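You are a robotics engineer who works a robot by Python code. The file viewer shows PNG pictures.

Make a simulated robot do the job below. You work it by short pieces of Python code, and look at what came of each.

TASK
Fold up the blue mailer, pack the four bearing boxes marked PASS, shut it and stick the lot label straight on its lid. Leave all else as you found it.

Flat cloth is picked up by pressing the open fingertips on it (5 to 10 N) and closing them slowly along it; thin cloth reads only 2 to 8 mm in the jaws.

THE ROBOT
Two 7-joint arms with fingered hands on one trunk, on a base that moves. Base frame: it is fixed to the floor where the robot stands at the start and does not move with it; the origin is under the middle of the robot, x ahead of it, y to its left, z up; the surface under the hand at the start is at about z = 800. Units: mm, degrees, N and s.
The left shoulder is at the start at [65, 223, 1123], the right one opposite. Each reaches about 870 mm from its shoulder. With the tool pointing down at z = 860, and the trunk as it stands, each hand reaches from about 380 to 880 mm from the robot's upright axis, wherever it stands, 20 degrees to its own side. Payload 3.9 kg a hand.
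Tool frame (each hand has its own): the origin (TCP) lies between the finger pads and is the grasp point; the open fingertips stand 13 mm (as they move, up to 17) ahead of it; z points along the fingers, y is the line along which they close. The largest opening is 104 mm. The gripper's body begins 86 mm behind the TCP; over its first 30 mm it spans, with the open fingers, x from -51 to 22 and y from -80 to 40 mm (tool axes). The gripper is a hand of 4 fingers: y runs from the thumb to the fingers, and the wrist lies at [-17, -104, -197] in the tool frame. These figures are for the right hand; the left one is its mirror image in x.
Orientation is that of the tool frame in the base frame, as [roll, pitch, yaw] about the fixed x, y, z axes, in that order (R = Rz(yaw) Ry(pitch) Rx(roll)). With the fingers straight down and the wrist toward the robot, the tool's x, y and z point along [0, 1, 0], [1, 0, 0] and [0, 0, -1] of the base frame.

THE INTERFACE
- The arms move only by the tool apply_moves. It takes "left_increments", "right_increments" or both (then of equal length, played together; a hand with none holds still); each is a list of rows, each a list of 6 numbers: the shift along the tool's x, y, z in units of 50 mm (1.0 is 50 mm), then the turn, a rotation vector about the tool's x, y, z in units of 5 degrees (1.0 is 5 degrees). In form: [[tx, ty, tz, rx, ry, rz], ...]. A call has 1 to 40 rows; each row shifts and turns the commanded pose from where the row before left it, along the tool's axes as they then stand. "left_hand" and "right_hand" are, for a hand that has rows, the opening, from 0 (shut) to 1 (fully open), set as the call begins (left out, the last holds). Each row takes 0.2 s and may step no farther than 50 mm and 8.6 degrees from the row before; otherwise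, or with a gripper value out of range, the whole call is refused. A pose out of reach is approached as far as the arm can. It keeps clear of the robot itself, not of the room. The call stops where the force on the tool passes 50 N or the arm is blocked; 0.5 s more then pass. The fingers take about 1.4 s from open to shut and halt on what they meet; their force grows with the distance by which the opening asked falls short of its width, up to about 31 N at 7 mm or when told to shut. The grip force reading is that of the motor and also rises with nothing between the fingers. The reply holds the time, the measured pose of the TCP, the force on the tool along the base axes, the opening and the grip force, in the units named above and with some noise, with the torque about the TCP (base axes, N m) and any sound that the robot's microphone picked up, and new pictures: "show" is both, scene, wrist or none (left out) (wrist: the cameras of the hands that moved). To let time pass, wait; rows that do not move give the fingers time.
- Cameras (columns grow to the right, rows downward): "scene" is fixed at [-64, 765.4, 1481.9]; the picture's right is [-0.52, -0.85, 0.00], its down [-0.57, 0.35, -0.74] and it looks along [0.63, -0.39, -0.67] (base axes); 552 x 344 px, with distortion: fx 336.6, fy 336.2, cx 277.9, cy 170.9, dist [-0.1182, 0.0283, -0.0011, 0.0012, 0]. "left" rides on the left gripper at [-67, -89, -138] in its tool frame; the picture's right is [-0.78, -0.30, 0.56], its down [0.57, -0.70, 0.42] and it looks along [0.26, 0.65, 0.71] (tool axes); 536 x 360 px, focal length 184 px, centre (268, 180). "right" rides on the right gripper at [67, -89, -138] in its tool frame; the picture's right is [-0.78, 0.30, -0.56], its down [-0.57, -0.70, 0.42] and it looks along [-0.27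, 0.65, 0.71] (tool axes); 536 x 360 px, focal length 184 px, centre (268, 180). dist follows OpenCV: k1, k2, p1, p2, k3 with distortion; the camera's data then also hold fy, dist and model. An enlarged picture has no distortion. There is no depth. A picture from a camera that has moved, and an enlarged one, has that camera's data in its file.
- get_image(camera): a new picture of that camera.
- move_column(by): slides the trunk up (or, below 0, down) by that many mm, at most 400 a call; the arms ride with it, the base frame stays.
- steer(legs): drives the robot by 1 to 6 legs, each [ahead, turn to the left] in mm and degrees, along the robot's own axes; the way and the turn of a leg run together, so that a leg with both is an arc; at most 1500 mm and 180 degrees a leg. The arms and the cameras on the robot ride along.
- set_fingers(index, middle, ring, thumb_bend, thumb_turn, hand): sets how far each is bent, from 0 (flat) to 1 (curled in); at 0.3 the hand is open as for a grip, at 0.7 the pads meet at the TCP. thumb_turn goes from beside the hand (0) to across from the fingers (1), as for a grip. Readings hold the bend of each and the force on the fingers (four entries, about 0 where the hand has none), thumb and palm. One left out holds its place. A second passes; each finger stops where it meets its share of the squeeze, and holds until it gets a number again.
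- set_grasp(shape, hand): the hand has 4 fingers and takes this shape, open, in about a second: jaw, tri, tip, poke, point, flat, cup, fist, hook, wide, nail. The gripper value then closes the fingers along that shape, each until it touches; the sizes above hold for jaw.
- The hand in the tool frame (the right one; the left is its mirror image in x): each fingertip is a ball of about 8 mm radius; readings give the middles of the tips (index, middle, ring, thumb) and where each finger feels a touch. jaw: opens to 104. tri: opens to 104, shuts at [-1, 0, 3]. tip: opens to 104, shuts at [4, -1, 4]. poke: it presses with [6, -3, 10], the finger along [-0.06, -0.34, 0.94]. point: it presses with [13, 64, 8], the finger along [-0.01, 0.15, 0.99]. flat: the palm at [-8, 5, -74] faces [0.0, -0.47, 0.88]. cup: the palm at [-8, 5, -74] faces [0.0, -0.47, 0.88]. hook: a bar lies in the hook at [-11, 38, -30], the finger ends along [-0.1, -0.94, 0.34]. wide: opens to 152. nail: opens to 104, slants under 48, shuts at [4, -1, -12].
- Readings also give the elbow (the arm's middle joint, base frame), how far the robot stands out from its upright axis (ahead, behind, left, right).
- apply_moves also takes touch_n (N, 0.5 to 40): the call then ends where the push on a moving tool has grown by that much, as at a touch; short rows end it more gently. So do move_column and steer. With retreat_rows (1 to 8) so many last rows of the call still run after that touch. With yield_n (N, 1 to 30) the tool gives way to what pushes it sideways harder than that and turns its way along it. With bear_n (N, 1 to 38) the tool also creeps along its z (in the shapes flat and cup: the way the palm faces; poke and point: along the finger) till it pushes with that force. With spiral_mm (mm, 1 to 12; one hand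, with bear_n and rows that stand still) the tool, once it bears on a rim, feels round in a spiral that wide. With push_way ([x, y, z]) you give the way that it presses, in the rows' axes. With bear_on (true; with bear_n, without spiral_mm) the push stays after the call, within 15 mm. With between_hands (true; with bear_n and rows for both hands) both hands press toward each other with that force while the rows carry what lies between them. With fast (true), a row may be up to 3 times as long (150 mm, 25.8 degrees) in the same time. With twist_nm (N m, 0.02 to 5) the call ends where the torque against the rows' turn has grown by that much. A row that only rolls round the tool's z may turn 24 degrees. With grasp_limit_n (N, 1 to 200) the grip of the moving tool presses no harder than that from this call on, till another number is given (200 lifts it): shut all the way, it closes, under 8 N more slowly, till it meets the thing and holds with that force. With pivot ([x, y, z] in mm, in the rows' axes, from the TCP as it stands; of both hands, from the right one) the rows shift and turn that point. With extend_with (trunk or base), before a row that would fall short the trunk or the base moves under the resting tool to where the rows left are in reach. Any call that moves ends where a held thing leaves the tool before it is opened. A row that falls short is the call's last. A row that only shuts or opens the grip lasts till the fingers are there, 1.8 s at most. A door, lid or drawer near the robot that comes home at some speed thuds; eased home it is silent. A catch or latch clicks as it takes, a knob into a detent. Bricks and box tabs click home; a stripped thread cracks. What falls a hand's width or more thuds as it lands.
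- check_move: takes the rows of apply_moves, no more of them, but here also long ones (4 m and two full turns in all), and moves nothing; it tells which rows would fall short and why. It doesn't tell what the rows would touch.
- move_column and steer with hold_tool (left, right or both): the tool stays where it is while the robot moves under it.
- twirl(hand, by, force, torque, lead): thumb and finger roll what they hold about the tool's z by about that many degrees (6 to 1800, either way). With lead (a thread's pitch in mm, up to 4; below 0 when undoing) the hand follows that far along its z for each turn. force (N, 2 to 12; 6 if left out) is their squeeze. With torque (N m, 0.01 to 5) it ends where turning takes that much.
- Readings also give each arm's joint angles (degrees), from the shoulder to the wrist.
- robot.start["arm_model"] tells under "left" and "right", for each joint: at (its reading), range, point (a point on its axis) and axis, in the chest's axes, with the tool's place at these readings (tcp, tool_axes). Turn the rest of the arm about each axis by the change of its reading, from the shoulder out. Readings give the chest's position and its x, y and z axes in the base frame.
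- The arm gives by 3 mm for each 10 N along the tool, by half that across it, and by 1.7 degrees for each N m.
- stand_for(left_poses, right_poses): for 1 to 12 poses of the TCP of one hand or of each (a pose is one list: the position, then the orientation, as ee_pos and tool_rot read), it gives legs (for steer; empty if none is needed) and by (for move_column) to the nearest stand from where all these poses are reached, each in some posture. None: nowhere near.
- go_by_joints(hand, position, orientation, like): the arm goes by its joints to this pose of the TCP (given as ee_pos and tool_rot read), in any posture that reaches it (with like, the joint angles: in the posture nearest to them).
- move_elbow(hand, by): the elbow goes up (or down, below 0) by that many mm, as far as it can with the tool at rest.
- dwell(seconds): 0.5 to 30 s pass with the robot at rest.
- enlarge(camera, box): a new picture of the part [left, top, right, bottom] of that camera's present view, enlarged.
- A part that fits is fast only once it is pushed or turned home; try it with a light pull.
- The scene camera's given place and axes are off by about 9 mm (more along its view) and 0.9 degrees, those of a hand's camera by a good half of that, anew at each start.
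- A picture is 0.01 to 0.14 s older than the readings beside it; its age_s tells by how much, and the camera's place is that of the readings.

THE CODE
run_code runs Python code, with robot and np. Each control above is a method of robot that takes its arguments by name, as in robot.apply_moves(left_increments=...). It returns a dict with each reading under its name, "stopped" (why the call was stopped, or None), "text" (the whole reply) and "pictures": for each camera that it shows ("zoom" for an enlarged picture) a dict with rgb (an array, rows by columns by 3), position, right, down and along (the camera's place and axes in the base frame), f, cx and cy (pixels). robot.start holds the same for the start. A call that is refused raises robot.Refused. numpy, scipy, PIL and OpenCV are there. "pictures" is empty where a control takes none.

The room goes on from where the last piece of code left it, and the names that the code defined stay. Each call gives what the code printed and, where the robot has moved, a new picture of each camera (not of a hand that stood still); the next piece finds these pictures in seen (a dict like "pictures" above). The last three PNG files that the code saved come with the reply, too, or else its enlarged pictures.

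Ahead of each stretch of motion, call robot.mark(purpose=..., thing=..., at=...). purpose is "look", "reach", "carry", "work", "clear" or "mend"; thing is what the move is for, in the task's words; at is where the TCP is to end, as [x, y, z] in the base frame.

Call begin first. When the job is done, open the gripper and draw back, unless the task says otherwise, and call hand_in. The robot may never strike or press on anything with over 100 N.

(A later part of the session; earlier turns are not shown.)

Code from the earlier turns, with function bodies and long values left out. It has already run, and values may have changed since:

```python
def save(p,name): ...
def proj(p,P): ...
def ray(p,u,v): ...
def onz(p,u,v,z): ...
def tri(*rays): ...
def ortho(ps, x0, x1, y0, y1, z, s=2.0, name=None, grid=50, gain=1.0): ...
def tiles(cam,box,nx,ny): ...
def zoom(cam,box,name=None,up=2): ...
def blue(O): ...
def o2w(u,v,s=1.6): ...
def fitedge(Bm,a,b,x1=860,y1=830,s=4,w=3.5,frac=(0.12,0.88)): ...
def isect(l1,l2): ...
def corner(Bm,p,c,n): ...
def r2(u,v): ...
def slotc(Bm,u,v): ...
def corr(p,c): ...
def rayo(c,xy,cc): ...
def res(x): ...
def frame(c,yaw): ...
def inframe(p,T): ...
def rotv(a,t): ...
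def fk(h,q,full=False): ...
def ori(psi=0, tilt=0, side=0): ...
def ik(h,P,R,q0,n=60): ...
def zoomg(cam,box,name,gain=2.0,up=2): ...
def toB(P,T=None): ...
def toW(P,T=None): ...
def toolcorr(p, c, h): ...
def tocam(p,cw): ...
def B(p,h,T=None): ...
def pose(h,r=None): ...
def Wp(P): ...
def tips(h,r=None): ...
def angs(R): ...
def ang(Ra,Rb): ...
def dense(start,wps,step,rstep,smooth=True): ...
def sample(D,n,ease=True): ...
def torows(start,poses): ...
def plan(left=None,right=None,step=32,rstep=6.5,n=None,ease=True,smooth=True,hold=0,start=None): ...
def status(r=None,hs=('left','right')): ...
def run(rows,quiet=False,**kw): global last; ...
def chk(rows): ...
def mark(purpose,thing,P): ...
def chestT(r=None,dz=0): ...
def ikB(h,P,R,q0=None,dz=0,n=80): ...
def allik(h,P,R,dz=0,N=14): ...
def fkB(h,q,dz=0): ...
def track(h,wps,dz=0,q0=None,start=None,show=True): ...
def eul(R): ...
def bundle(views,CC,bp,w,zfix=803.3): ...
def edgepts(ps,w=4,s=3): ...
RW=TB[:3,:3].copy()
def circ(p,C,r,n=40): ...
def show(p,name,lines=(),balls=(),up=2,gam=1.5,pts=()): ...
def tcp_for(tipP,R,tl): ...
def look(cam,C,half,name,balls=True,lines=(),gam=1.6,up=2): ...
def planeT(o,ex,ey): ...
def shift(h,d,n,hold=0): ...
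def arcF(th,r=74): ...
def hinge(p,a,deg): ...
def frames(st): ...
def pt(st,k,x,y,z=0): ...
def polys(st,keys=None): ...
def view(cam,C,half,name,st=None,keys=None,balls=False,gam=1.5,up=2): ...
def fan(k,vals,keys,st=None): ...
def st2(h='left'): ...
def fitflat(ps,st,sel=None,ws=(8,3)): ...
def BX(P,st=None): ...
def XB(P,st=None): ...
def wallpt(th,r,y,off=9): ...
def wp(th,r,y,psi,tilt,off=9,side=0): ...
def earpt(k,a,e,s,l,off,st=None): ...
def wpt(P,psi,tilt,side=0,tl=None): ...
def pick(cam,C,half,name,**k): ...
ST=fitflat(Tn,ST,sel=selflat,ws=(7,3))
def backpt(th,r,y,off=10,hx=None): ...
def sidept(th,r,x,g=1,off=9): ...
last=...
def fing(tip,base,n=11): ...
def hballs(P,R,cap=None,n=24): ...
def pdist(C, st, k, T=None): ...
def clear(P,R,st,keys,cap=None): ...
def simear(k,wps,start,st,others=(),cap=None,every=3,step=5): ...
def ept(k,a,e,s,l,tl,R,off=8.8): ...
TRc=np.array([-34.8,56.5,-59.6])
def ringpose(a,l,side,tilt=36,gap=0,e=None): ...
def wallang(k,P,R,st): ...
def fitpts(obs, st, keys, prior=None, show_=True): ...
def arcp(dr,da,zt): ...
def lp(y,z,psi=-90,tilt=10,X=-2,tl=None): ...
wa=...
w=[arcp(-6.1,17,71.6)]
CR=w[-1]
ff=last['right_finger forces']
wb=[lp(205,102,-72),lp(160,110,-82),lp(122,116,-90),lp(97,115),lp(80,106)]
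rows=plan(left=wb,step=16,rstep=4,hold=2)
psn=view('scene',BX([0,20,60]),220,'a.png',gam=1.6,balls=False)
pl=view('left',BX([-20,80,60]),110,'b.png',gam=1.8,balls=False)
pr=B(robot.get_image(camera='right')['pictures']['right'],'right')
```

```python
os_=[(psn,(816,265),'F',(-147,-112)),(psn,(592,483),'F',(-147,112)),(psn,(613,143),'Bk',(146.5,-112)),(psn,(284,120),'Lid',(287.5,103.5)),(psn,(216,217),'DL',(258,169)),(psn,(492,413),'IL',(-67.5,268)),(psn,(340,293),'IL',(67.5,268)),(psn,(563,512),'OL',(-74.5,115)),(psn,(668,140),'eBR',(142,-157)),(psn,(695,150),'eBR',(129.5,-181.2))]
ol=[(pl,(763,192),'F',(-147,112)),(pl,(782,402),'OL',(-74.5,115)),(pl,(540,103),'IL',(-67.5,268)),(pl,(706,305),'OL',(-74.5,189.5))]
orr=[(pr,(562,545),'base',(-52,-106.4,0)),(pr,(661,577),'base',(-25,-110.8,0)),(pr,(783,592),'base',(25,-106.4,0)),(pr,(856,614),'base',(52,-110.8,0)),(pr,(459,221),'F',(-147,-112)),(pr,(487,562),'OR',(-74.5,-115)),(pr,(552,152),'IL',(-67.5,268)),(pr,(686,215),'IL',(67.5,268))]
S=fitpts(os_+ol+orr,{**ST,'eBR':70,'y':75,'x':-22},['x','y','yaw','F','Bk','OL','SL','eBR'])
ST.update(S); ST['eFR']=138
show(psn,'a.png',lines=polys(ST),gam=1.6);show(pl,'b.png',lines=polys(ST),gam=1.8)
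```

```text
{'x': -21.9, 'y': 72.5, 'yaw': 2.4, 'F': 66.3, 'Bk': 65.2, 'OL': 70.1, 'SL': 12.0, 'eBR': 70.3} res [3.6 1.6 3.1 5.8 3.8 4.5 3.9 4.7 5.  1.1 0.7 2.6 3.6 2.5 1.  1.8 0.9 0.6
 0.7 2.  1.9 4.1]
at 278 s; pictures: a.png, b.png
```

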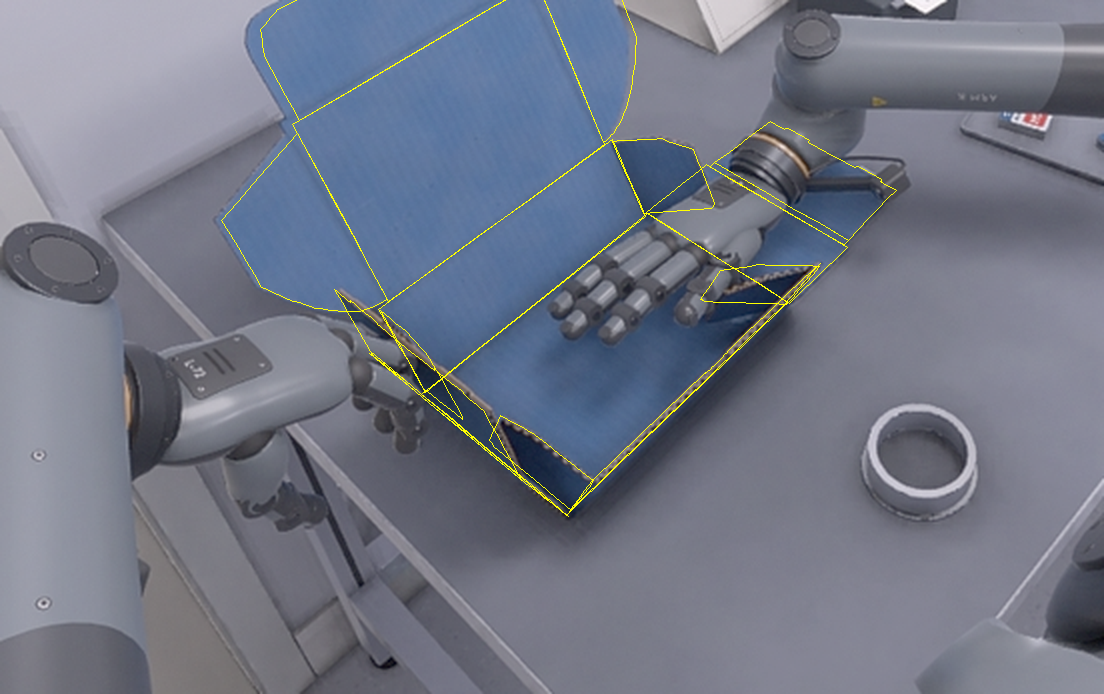

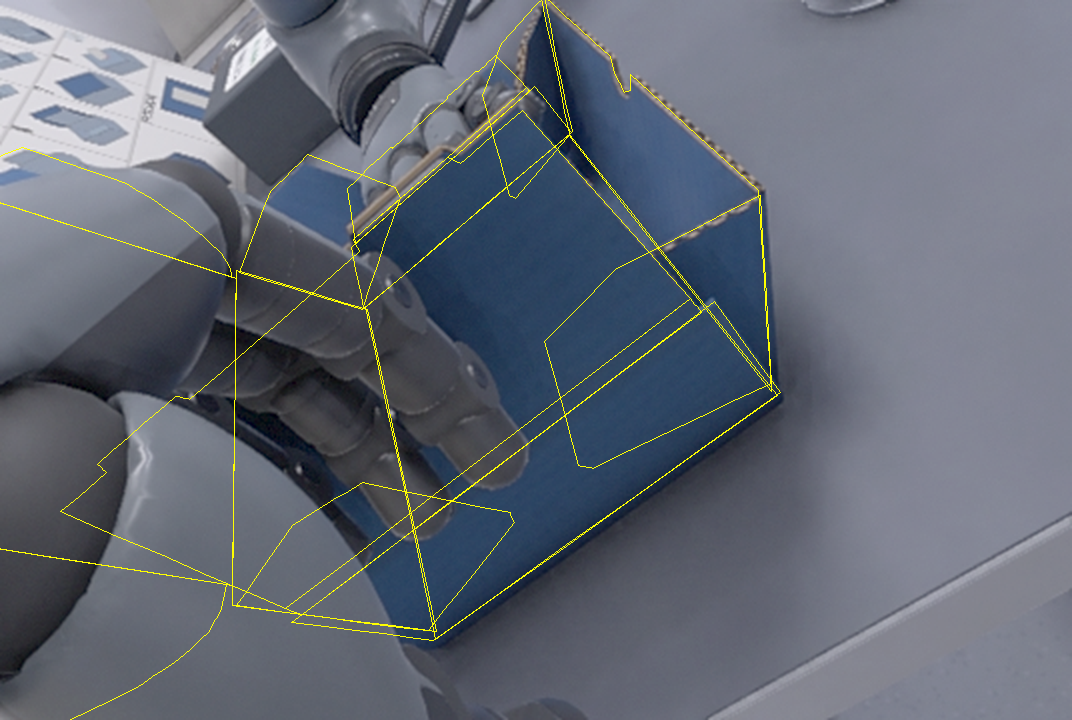

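```python
S1=fitpts(os_,ST,['x','y','yaw','F','Bk','Lid','OL','SL','eBR'])
S2=fitpts(ol,ST,['x','y','F','OL','SL'])
S3=fitpts(orr,ST,['x','y','yaw','F','OL'])
view('scene',BX([110,0,120]),190,'a.png',st=S1,gam=1.6)
look('right',BX([110,0,120]),140,'b.png',lines=polys(S3),gam=1.6,balls=False)
look('scene',BX([20,-120,50]),70,'c.png',lines=polys(S1),gam=1.8,balls=False)
```

```text
{'x': -16.9, 'y': 73.2, 'yaw': 2.5, 'F': 63.2, 'Bk': 71.1, 'Lid': -9.1, 'OL': 53.0, 'SL': 48.1, 'eBR': 65.6} res [2.  0.7 4.  1.1 0.5 1.5 1.  0.9 1.7 3. ]
{'x': -21.1, 'y': 74.5, 'F': 65.9, 'OL': 72.3, 'SL': 10.1} res [0.7 1.  4.9 1.2]
{'x': -22.1, 'y': 72.0, 'yaw': 2.9, 'F': 65.8, 'OL': 69.0} res [1.4 0.6 0.6 0.7 0.4 0.8 1.2 2.7]
at 278 s; pictures: a.png, b.png, c.png
```

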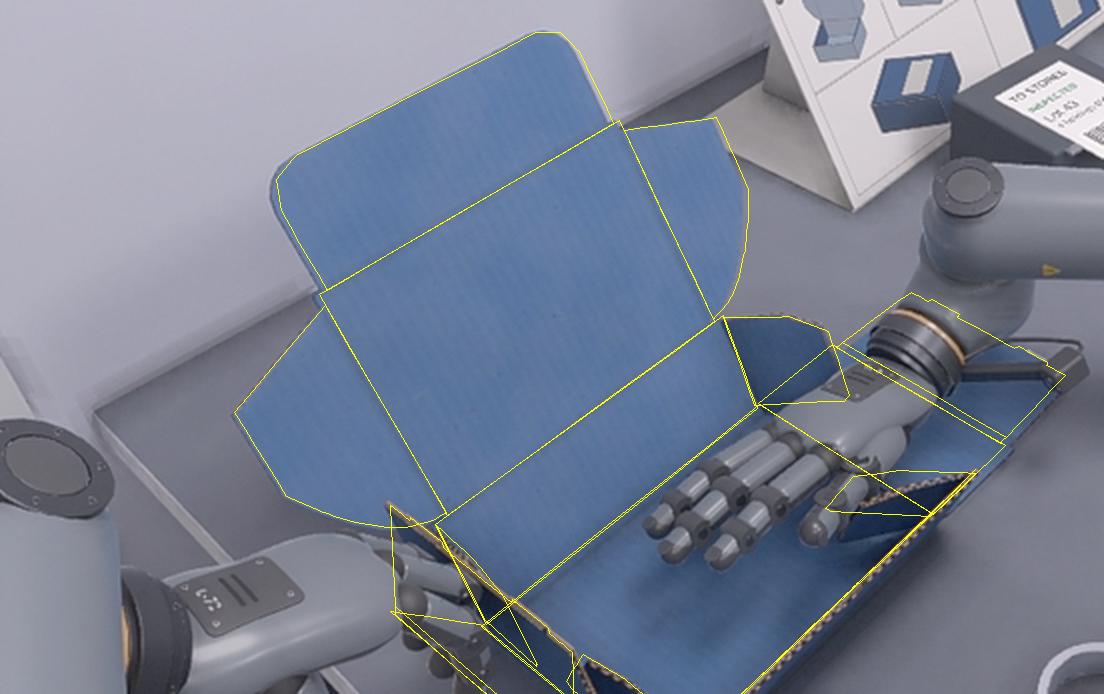

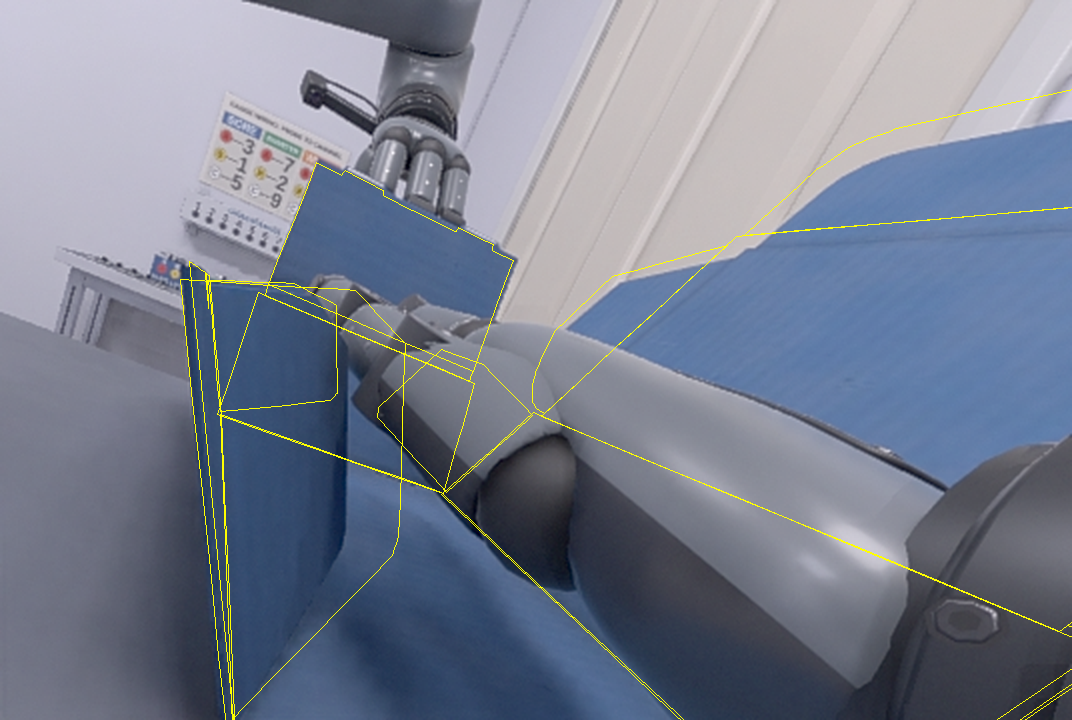

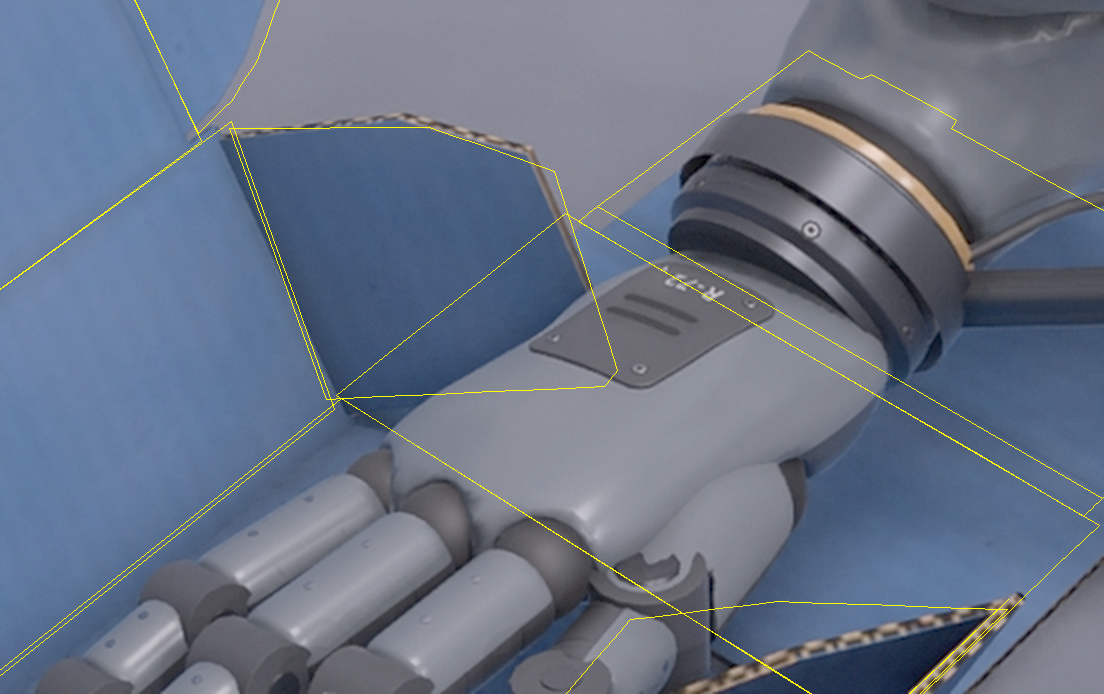

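```python
for x in(-24,-22):
    S1=fitpts([o for o in os_ if o[2] in('Bk','Lid','DL','eBR')],{**ST,'x':x,'y':73.5,'yaw':2.6,'Lid':1},['Bk','Lid','eBR'])
    S1=fitpts([o for o in os_ if o[2] in('F','OL','IL')],{**ST,'x':x,'y':73.5,'yaw':2.6,'Lid':1},['F','OL'])
p2=look('right',BX([110,0,120]),140,None)
S4=fitpts([(p2,(770,240),'Lid',(287.5,103.5)),(p2,(615,278),'DL',(207,169))],{**ST,'x':-22,'y':72,'yaw':2.9,'Lid':1},['Bk'])
```

```text
{'Bk': 66.1, 'Lid': -4.8, 'eBR': 68.1} res [1.4 4.  3.1 3.  1.4]
{'F': 68.0, 'OL': 71.2} res [3.  1.2 1.4 1.8 6.9]
{'Bk': 67.6, 'Lid': -6.1, 'eBR': 67.2} res [2.1 3.3 2.5 2.6 1.9]
{'F': 66.6, 'OL': 71.2} res [2.6 1.  3.1 3.3 5.1]
{'Bk': 64.9} res [17.3 56.4]
at 278 s; pictures: 731_zoom.png
```

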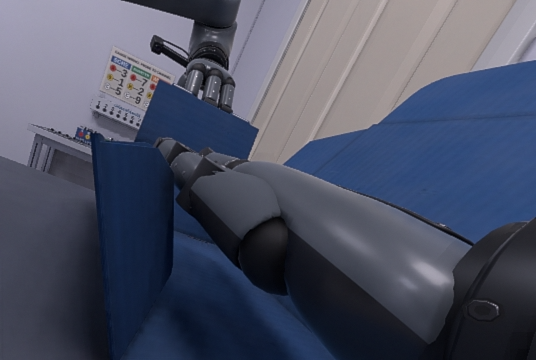

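```python
ST.update(x=-22.3,y=73.2,yaw=2.6,F=66,Bk=64,Lid=-1,eBR=68,eFR=150,OL=70,SL=12)
def knee(O,S,r=62,dt=0,X=-10,psi=-90):
    # TCP on the inner wall r from the fold, hand along the wall
    st={**ST,'OL':O,'SL':S,'IL':0}; P=pt(st,'IL',X,189.5+r,-0.75)
    return (P,ori(psi+ST['yaw'],90-(O+S)+dt))
for O,S in((46,12),(35,45),(27,75),(20,105),(20,115)):
    P,R=knee(O,S); print(O,S,np.round(XB(P)),angs(R),end=' ')
    track('left',[knee(46,12),knee((46+O)/2,(12+S)/2),(P,R)])
r=chk(plan(left=[knee(46,12,r=110),knee(46,12),knee(33,58),knee(20,108)],step=45,rstep=8))
```

```text
46 12 [-10. 201. 106.] [-87.4  32.    0. ] left end q [17, 53, -7, 84, 122, -86, -81] worst margin 29 err 0.0 elbow [-384.  448.  249.]
35 45 [-10. 188. 104.] [-87.4  10.    0. ] left end q [20, 59, -16, 99, 105, -79, -66] worst margin 30 err 0.0 elbow [-377.  463.  276.]
27 75 [-10. 169.  94.] [-87.4 -12.    0. ] left end q [33, 64, -36, 108, 89, -77, -48] worst margin 30 err 0.0 elbow [-341.  463.  314.]
20 105 [-10. 150.  76.] [-87.4 -35.    0. ] left end q [52, 60, -62, 108, 74, -82, -31] worst margin 30 err 0.0 elbow [-281.  431.  342.]
20 115 [-10. 142.  69.] [-87.4 -45.    0. ] left end q [60, 55, -73, 105, 72, -86, -24] worst margin 29 err 0.0 elbow [-251.  405.  355.]
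every row is in reach
left fingertips at the last pose, as now bent (base frame): [[380.0, 702.0, 855.0], [399.0, 709.0, 855.0], [419.0, 714.0, 857.0], [372.0, 749.0, 893.0]]
at 278 s; pictures: scene
```

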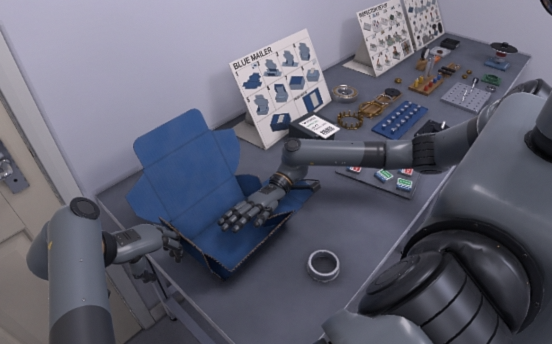

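```python
P,R=pose('right')
pre=ringpose(64,36,20,gap=16,e=68)
wr=[(P+[4,-22,42],R),(P+[14,-75,56],R),pre]
wl=[knee(46,12,r=114)]
D=dense(pose('right'),wr,5,1.5)
for P_,R_ in sample(D,8,False): print(np.round(XB(P_+R_@TRc)),{k:v[0] for k,v in clear(P_,R_,{**ST,'eFR':75},['eFR','eBR','Lid','DR','F']).items()})
rows=plan(left=wl,right=wr,step=24,rstep=5); r=chk(rows)
if 'every row' in r['text']:
    mark('mend','left wall of the blue mailer',wl[-1][0]); run(rows)
    ST.update(OL=46,eFR=78)
    psn=view('scene',BX([0,20,60]),220,'a.png',gam=1.6,balls=True)
    pl=view('left',BX([-10,150,80]),100,'b.png',gam=1.8,balls=True)
    pr=view('right',BX([0,-110,50]),100,'c.png',gam=1.8,balls=False)
```

```text
[ 15. -34.  84.] {'eFR': 39.2, 'eBR': 65.9, 'Lid': 77.5, 'DR': 93.1, 'F': 42.1}
[ 17. -45. 101.] {'eFR': 34.8, 'eBR': 59.7, 'Lid': 79.7, 'DR': 93.1, 'F': 51.9}
[ 19. -62. 109.] {'eFR': 29.3, 'eBR': 50.2, 'Lid': 81.1, 'DR': 92.3, 'F': 58.5}
[ 21. -85. 115.] {'eFR': 28.3, 'eBR': 40.5, 'Lid': 81.7, 'DR': 90.1, 'F': 64.9}
[  25. -103.  117.] {'eFR': 32.9, 'eBR': 36.5, 'Lid': 78.7, 'DR': 84.9, 'F': 70.5}
[  38. -113.  115.] {'eFR': 33.9, 'eBR': 29.3, 'Lid': 67.1, 'DR': 71.6, 'F': 79.5}
[  59. -122.  109.] {'eFR': 36.6, 'eBR': 20.5, 'Lid': 46.7, 'DR': 49.9, 'F': 93.9}
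[  85. -126.   99.] {'eFR': 48.5, 'eBR': 15.2, 'Lid': 20.0, 'DR': 22.5, 'F': 113.8}
every row is in reach
left fingertips at the last pose, as now bent (base frame): [[354.0, 771.0, 965.0], [373.0, 778.0, 965.0], [392.0, 787.0, 968.0], [344.0, 823.0, 934.0]]
right fingertips at the last pose, as now bent (base frame): [[502.0, 533.0, 916.0], [523.0, 552.0, 908.0], [551.0, 552.0, 898.0], [494.0, 481.0, 920.0]]
t 280.9 stopped: None ["left joints allow a turn about the tool's z of: [110.0, -70.0]", "right joints allow a turn about the tool's z of: [210.0, -10.0]"]
  left [-43.9 301.5 149.3] [-87.6  31.8   0.3] F [ 0.5 -0.6  0. ] gap 44.8 ff [0.1, 0.1, 0.0, 0.0, 0.0, 0.1] q [20, 67, -15, 84, 136, -83, -84]
    tips [[-51.7, 274.4, 161.1], [-31.9, 273.6, 162.3], [-10.9, 276.9, 164.0], [-45.5, 325.8, 130.3]]
  right [  8.6 -61.8  35.2] [92.4 35.9 19.7] F [-0.8  0.6 -0.3] gap 95.8 ff [0.0, 0.0, 0.0, 0.0, 0.0, 0.0] q [41, 27, -29, 54, 117, -82, -73]
    tips [[15.6, 2.0, 111.8], [41.6, 13.7, 104.0], [69.2, 5.0, 93.1], [-7.4, -45.4, 116.3]]
at 281 s; pictures: scene, right, left, a.png, b.png, c.png
```

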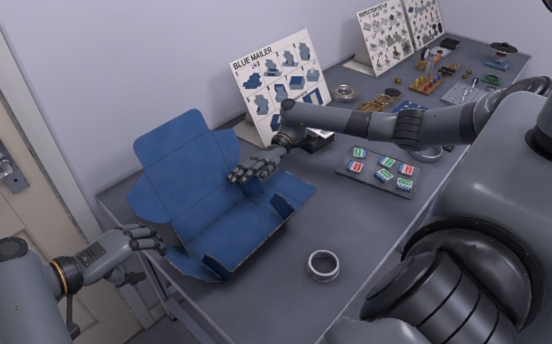

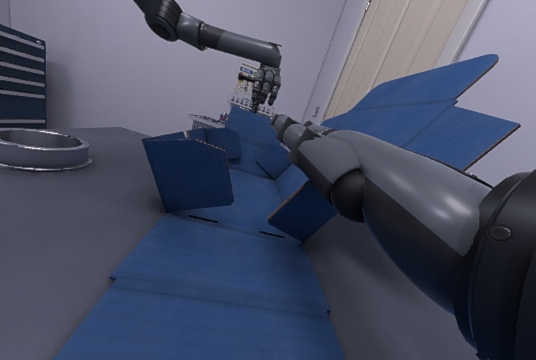

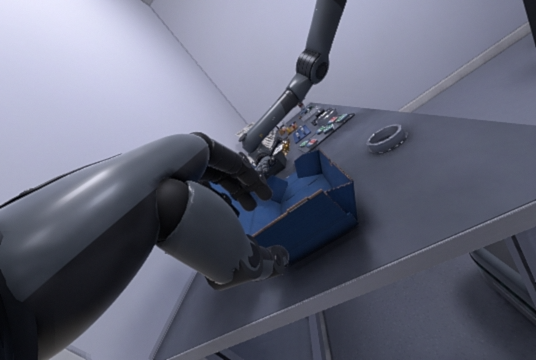

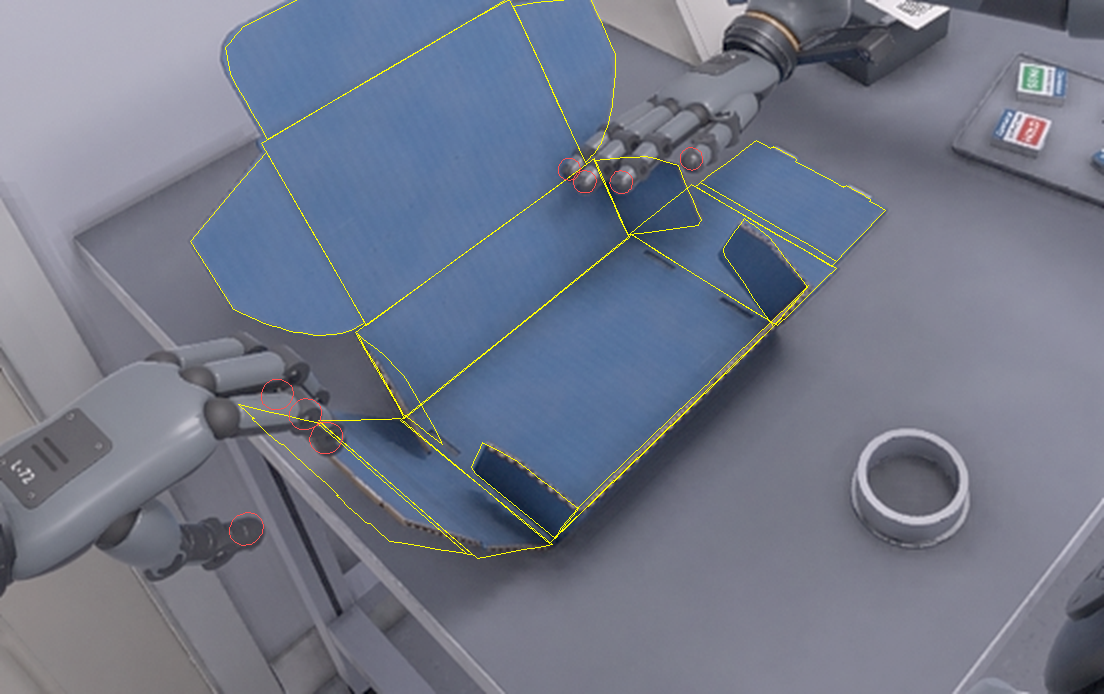

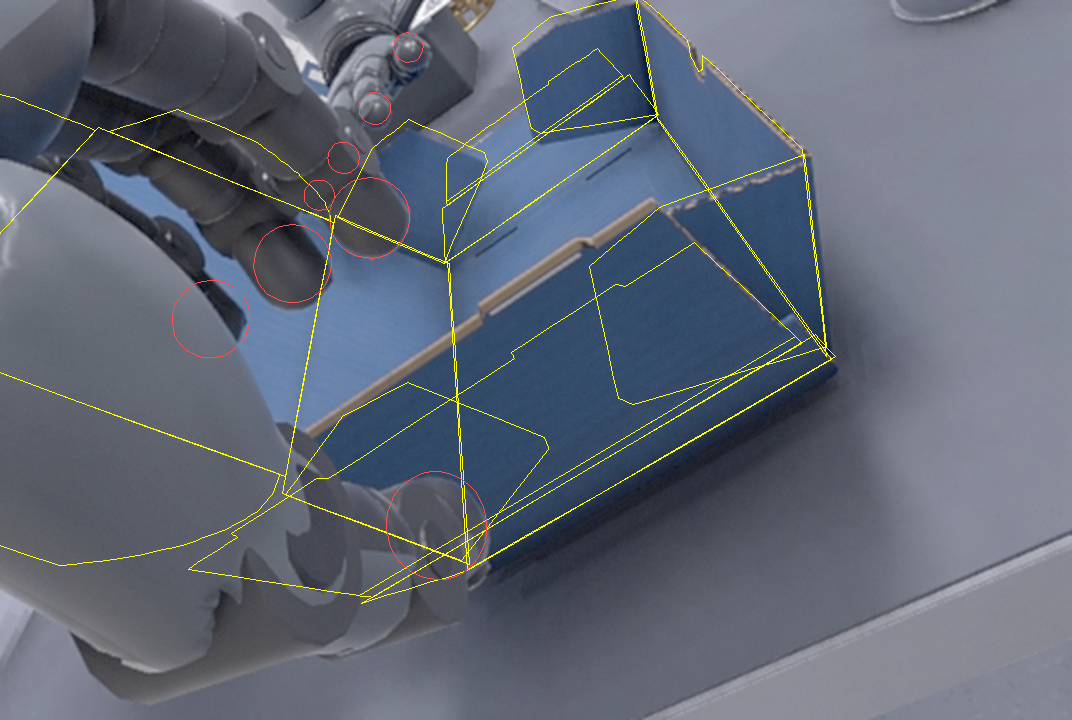

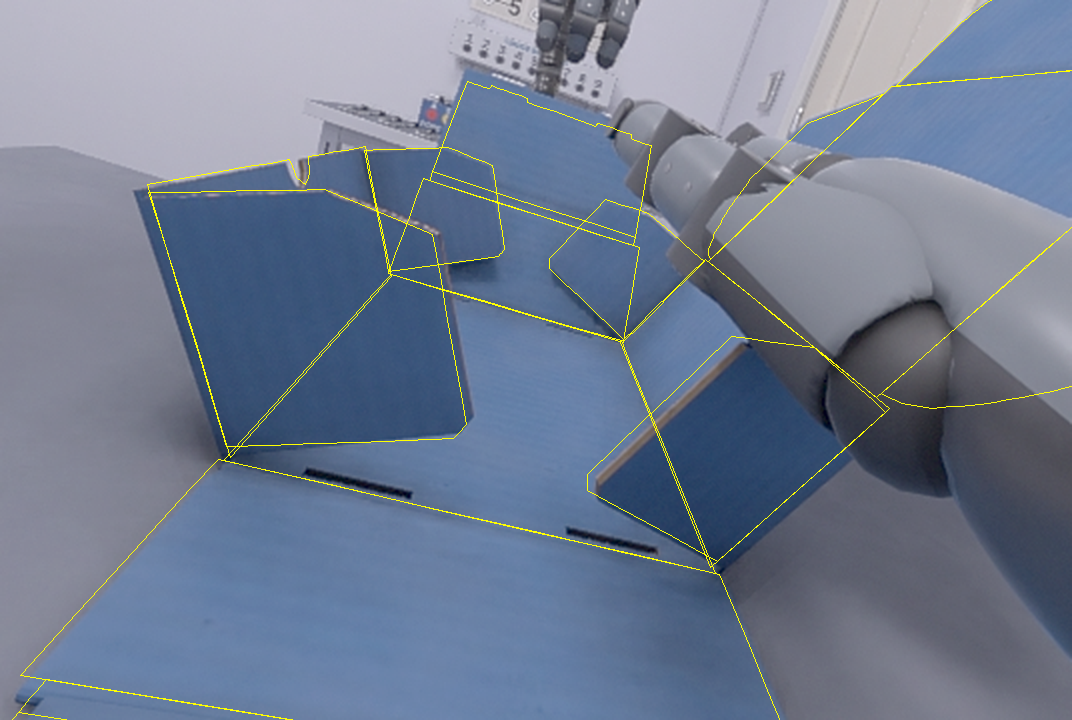

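```python
S=fitpts([(pl,(655,203),'IL',(-67.5,268)),(pl,(792,318),'OL',(-74.5,189.5)),(pr,(468,68),'IL',(-67.5,268)),(psn,(408,524),'IL',(-67.5,268)),(psn,(483,548),'OL',(-74.5,189.5))],ST,['OL','SL'])
ST.update(S); O0,S0_=ST['OL'],ST['SL']
g=knee(O0,S0_,r=60); print(np.round(g[0]),angs(g[1]))
mark('reach','left wall of the blue mailer',g[0])
run(plan(left=[knee(O0,S0_,r=95),g],step=20,rstep=4),left_hand=0.3)
run({'left_increments':[[0.]*6]*5},left_hand=0.0); st2('left'); print(last['left_grip_force'])
pl=view('left',BX([-10,150,80]),100,'b.png',gam=1.8,balls=True)
```

```text
{'OL': 51.8, 'SL': 10.0} res [2.  2.4 1.1 3.8 0.2]
[-41. 263. 111.] [-87.4  28.2   0. ]
t 282.3 stopped: None ["left joints allow a turn about the tool's z of: [120.0, -60.0]"]
  left [-42.  261.6 112.5] [-87.2  28.5   0. ] F [0.2 0.8 0.1] gap 30.0 ff [0.0, 0.1, 0.1, 0.1, 0.0, 0.1] q [21, 64, -20, 88, 131, -76, -82]
    tips [[-49.5, 239.5, 119.2], [-29.6, 239.9, 120.2], [-9.4, 241.7, 123.0], [-42.6, 280.8, 98.8]]
t 284.6 stopped: None ["left joints allow a turn about the tool's z of: [120.0, -60.0]"]
  left [-42.  261.9 113. ] [-87.4  28.6   0.1] F [-0.5  0.1  0.9] gap 0.0 ff [15.4, 10.5, 4.5, 0.1, 30.4, 0.0] q [21, 64, -20, 88, 131, -76, -83]
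    tips [[-48.2, 255.5, 112.2], [-30.6, 255.7, 112.1], [-12.2, 258.3, 115.8], [-40.9, 266.9, 106.8]]
  touch [[-47.8, 259.5, 110.9], [-30.9, 260.3, 108.2], [-11.4, 263.5, 113.5], [-41.2, 263.8, 109.0]] meanF [-0.1   0.12  0.01] tipsT [[-6.5, 5.0, 3.6], [11.1, 5.5, 4.0], [29.6, 5.7, -0.1], [1.3, -7.3, 3.0]] [0.71, 0.7, 0.71, 0.7, 1.0]
31.3
at 285 s; pictures: scene, left, b.png
```

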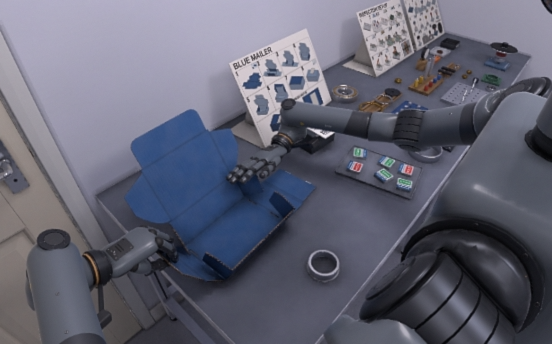

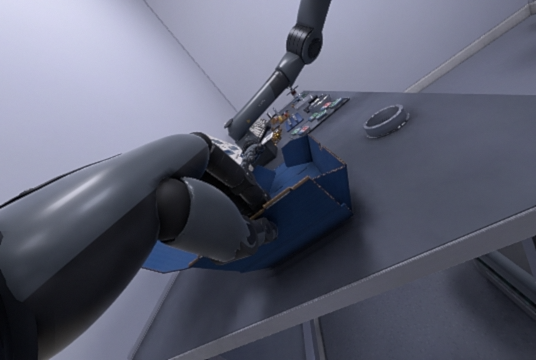

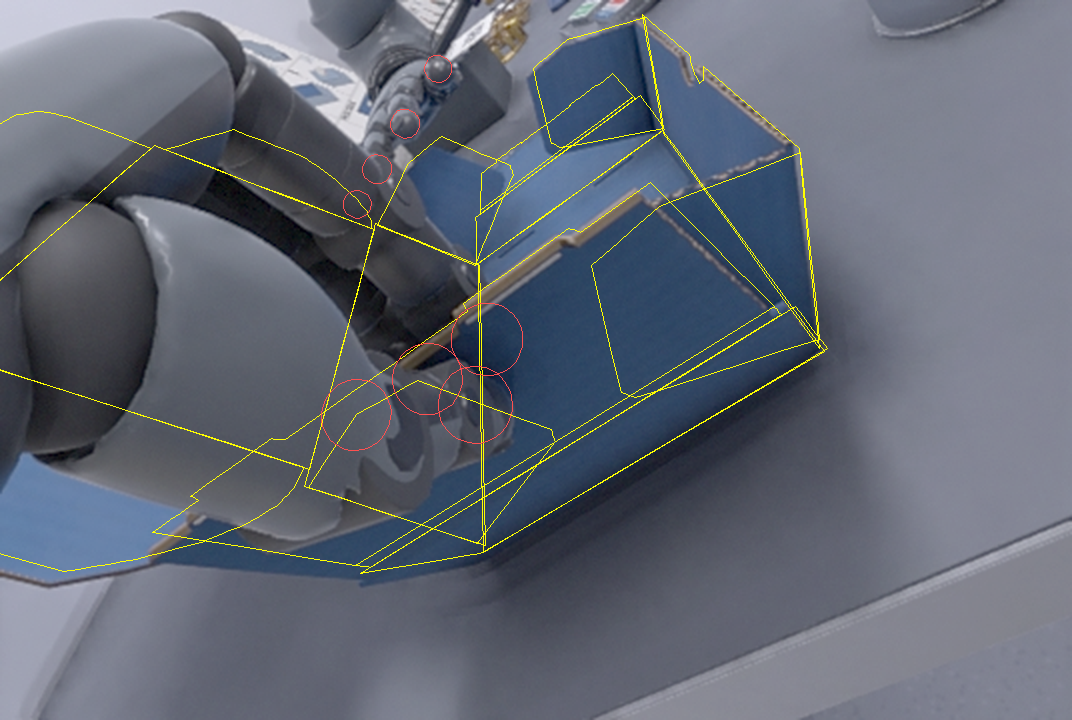

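```python
w=[knee(O,S,r=60) for O,S in((42,35),(33,60),(26,85),(22,108))]
rows=plan(left=w,step=12,rstep=4.5,hold=2); r=chk(rows)
if 'every row' in r['text']:
    mark('work','left wall of the blue mailer',w[-1][0]); run(rows,touch_n=14); st2('left'); print(np.round(RW.T@np.array(last['left_torque']),2))
    ST.update(OL=22,SL=108)
    psn=view('scene',BX([0,60,60]),200,'a.png',gam=1.6,balls=True)
    pl=view('left',BX([-20,150,50]),100,'b.png',gam=1.8,balls=True)
    pr=view('right',BX([0,100,50]),130,'c.png',gam=1.8,balls=True)
```

```text
every row is in reach
left fingertips at the last pose, as now bent (base frame): [[378.0, 720.0, 870.0], [395.0, 727.0, 869.0], [413.0, 731.0, 872.0], [382.0, 732.0, 878.0]]
t 288.6 stopped: None ["left joints allow a turn about the tool's z of: [140.0, -110.0]"]
  left [-39.5 219.3  72.3] [-87.2 -40.4  -0.4] F [-0.2  1.6  1.9] gap 0.0 ff [16.0, 11.1, 2.4, 0.0, 31.2, 0.1] q [51, 54, -61, 106, 69, -88, -29]
    tips [[-46.0, 217.5, 66.3], [-28.4, 218.3, 65.6], [-9.7, 216.3, 68.4], [-40.4, 227.1, 75.3]]
  touch [[-46.6, 220.9, 70.2], [-28.6, 222.0, 69.4], [-9.7, 221.5, 73.3], [-39.9, 223.0, 72.5]] meanF [0.29 1.23 2.15] tipsT [[-6.5, 5.0, 3.6], [11.1, 5.5, 4.0], [29.6, 5.7, -0.1], [-0.5, -7.9, 2.8]] [0.71, 0.71, 0.71, 0.7, 1.0]
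[ 0.01  0.12 -0.05]
at 289 s; pictures: scene, left, a.png, b.png, c.png
```

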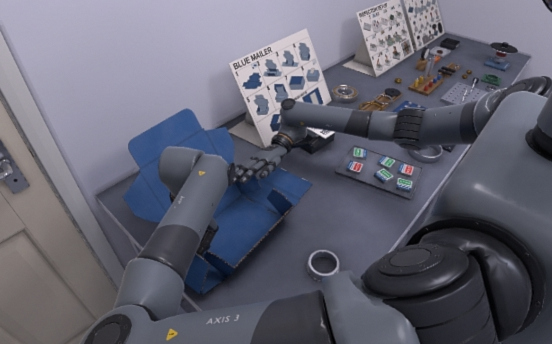

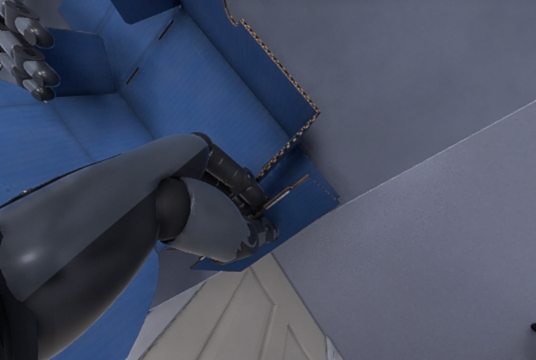

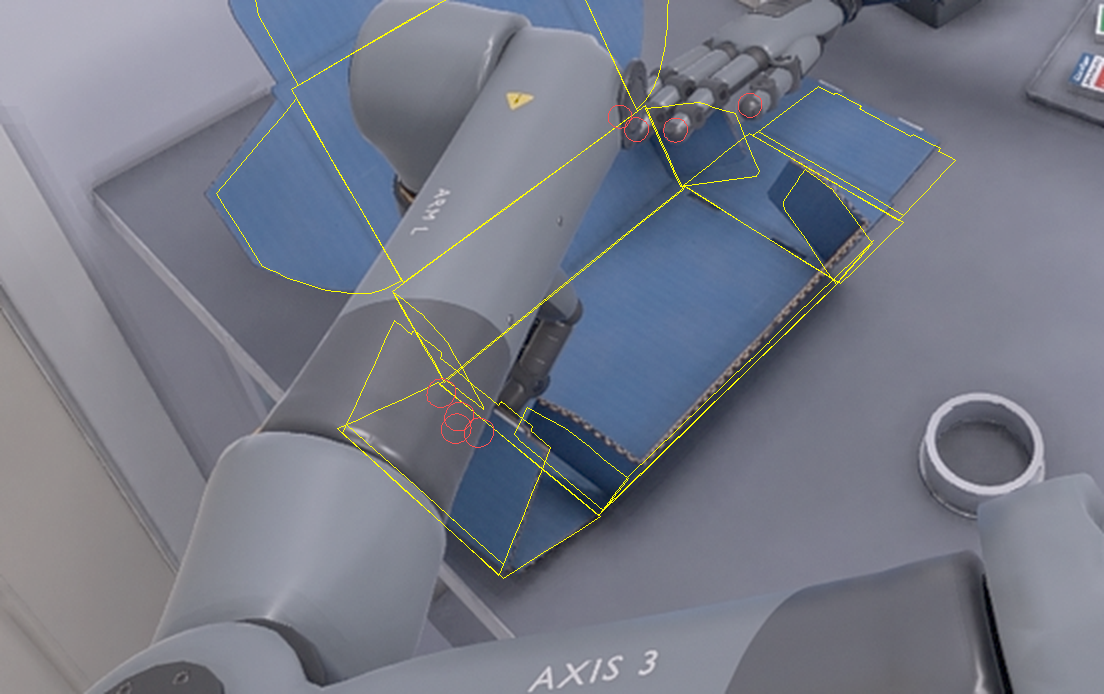

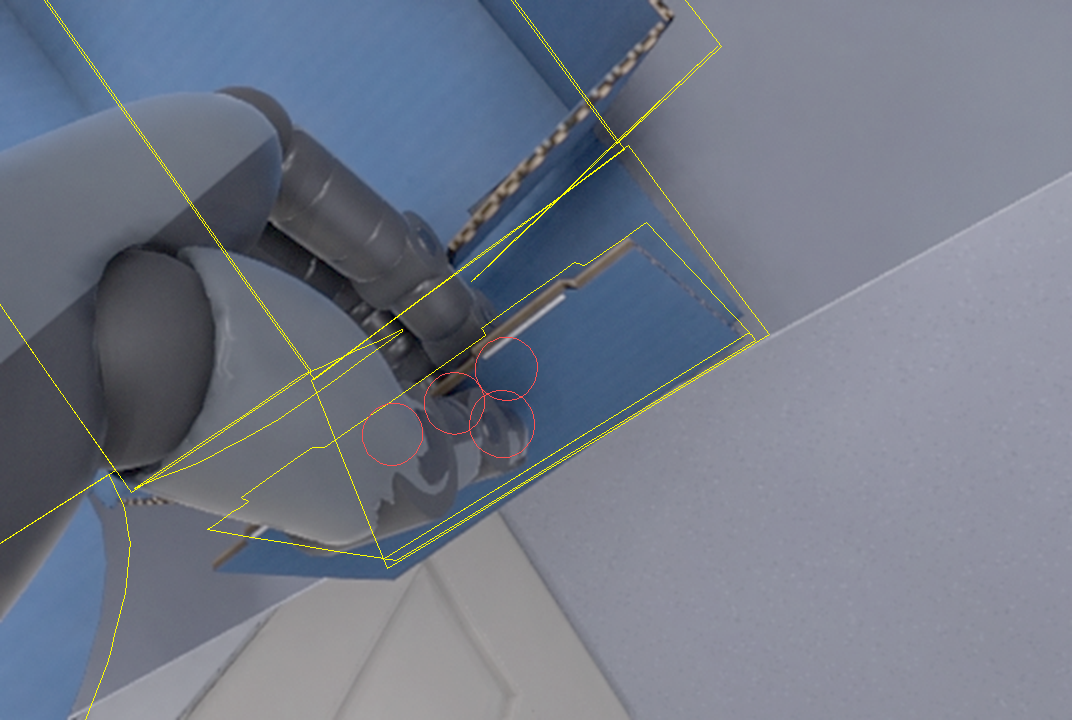

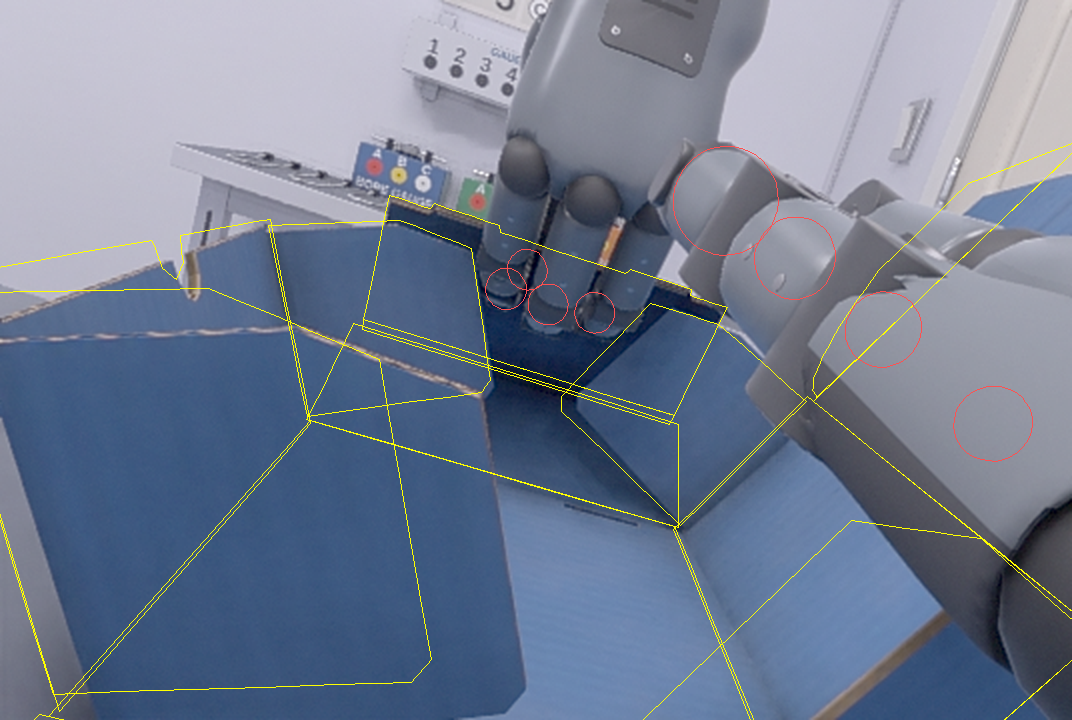

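```python
w=[knee(33,82,r=60),knee(45,56,r=60)]
mark('clear','left wall of the blue mailer',w[-1][0]); run(plan(left=w,step=20,rstep=6)); 
ST.update(x=-19,y=73,yaw=4.6,OL=47,SL=53)
def fw(a,s=50,y=45,tilt=None):
    st={**ST,'F':a}; return (pt(st,'F',-73-s,y,-0.75),ori(ST['yaw'],90-a if tilt is None else tilt))
P,R=pose('left')
w2=[(P+R@np.array([0,0,-42.]),R),(BX([-45,105,165]),ori(-45,0)),fw(66,s=112,tilt=14)]
track('left',w2); track('left',w2+[fw(66,tilt=18)]); track('left',w2+[fw(66,tilt=18),fw(88,tilt=0)])
r=chk(plan(left=w2+[fw(66,tilt=18)]))
```

```text
t 290.3 stopped: None ["left joints allow a turn about the tool's z of: [150.0, -130.0]"]
  left [-38.8 229.6 110.7] [-87.4 -10.9   0.3] F [-0.4  1.2 -0.1] gap 0.0 ff [16.1, 11.7, 2.3, 0.0, 30.3, 0.1] q [38, 68, -41, 110, 94, -73, -46]
    tips [[-45.0, 225.1, 106.2], [-27.4, 225.5, 105.8], [-8.5, 227.0, 110.7], [-39.6, 237.9, 109.4]]
left end q [1, 40, -55, 138, -25, -84, 68] worst margin 0 err 12.4 elbow [-468.  395.  173.]
left end q [-5, 36, -52, 126, -34, -70, 71] worst margin 0 err 33.0 elbow [-496.  378.  162.]
left end q [3, 28, -43, 125, -8, -85, 55] worst margin 0 err 32.0 elbow [-449.  344.  147.]
every row is in reach
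left fingertips at the last pose, as now bent (base frame): [[352.0, 592.0, 848.0], [346.0, 609.0, 847.0], [336.0, 626.0, 850.0], [338.0, 594.0, 844.0]]
at 290 s; pictures: scene, left
```

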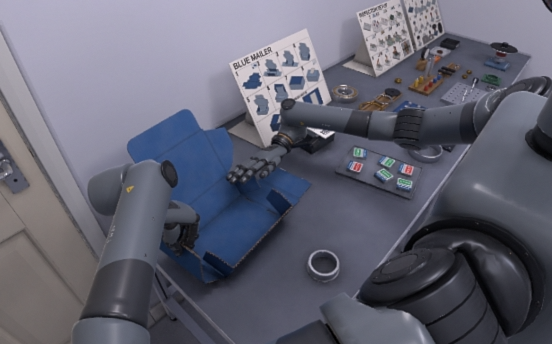

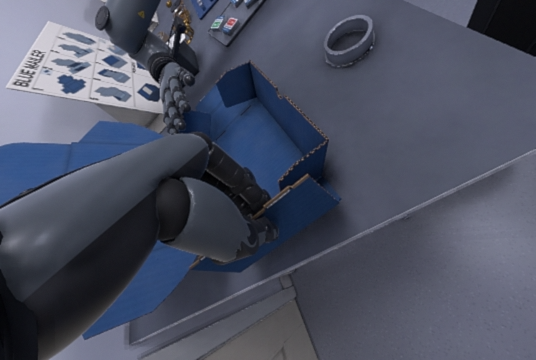

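```python
P,R=pose('left')
w2=[(P+R@np.array([0,0,-44.]),R),(BX([-40,100,160]),ori(-50,-4)),(BX([-85,55,122]),ori(-12,0)),(BX([-104,45,96]),ori(ST['yaw'],6))]
track('left',w2); track('left',w2+[fw(66,tilt=15)])
rows=plan(left=w2,step=32); r=chk(rows)
if 'every row' in r['text']:
    mark('reach','front wall of the blue mailer',w2[-1][0])
    run({'left_increments':[[0.]*6]},left_hand=0.4,quiet=True)
    run(rows)
    psn=view('scene',BX([0,20,60]),220,'a.png',gam=1.6,balls=True)
    pl=view('left',BX([-60,-20,40]),130,'b.png',gam=1.8,balls=True)
    pr=view('right',BX([0,-110,50]),100,'c.png',gam=1.8,balls=False)
```

```text
left end q [15, 49, -58, 138, -5, -89, 77] worst margin 3 err 0.0 elbow [-398.  424.  214.]
left end q [8, 47, -62, 128, -24, -77, 82] worst margin 3 err 0.0 elbow [-435.  417.  196.]
every row is in reach
left fingertips at the last pose, as now bent (base frame): [[343.0, 588.0, 897.0], [336.0, 605.0, 896.0], [327.0, 622.0, 900.0], [328.0, 590.0, 896.0]]
t 295.7 stopped: None ["left joints allow a turn about the tool's z of: [280.0, -30.0]"]
  left [-125.8  110.1   94.7] [ 4.8  6.  -0.2] F [-0.5  0.3  0. ] gap 41.7 ff [0.1, 0.0, 0.0, 0.1, 0.0, 0.1] q [20, 53, -61, 139, -2, -89, 82]
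    tips [[-95.6, 103.5, 93.8], [-97.7, 123.5, 93.8], [-100.2, 144.9, 96.5], [-154.4, 108.0, 88.9]]
at 296 s; pictures: scene, left, a.png, b.png, c.png
```

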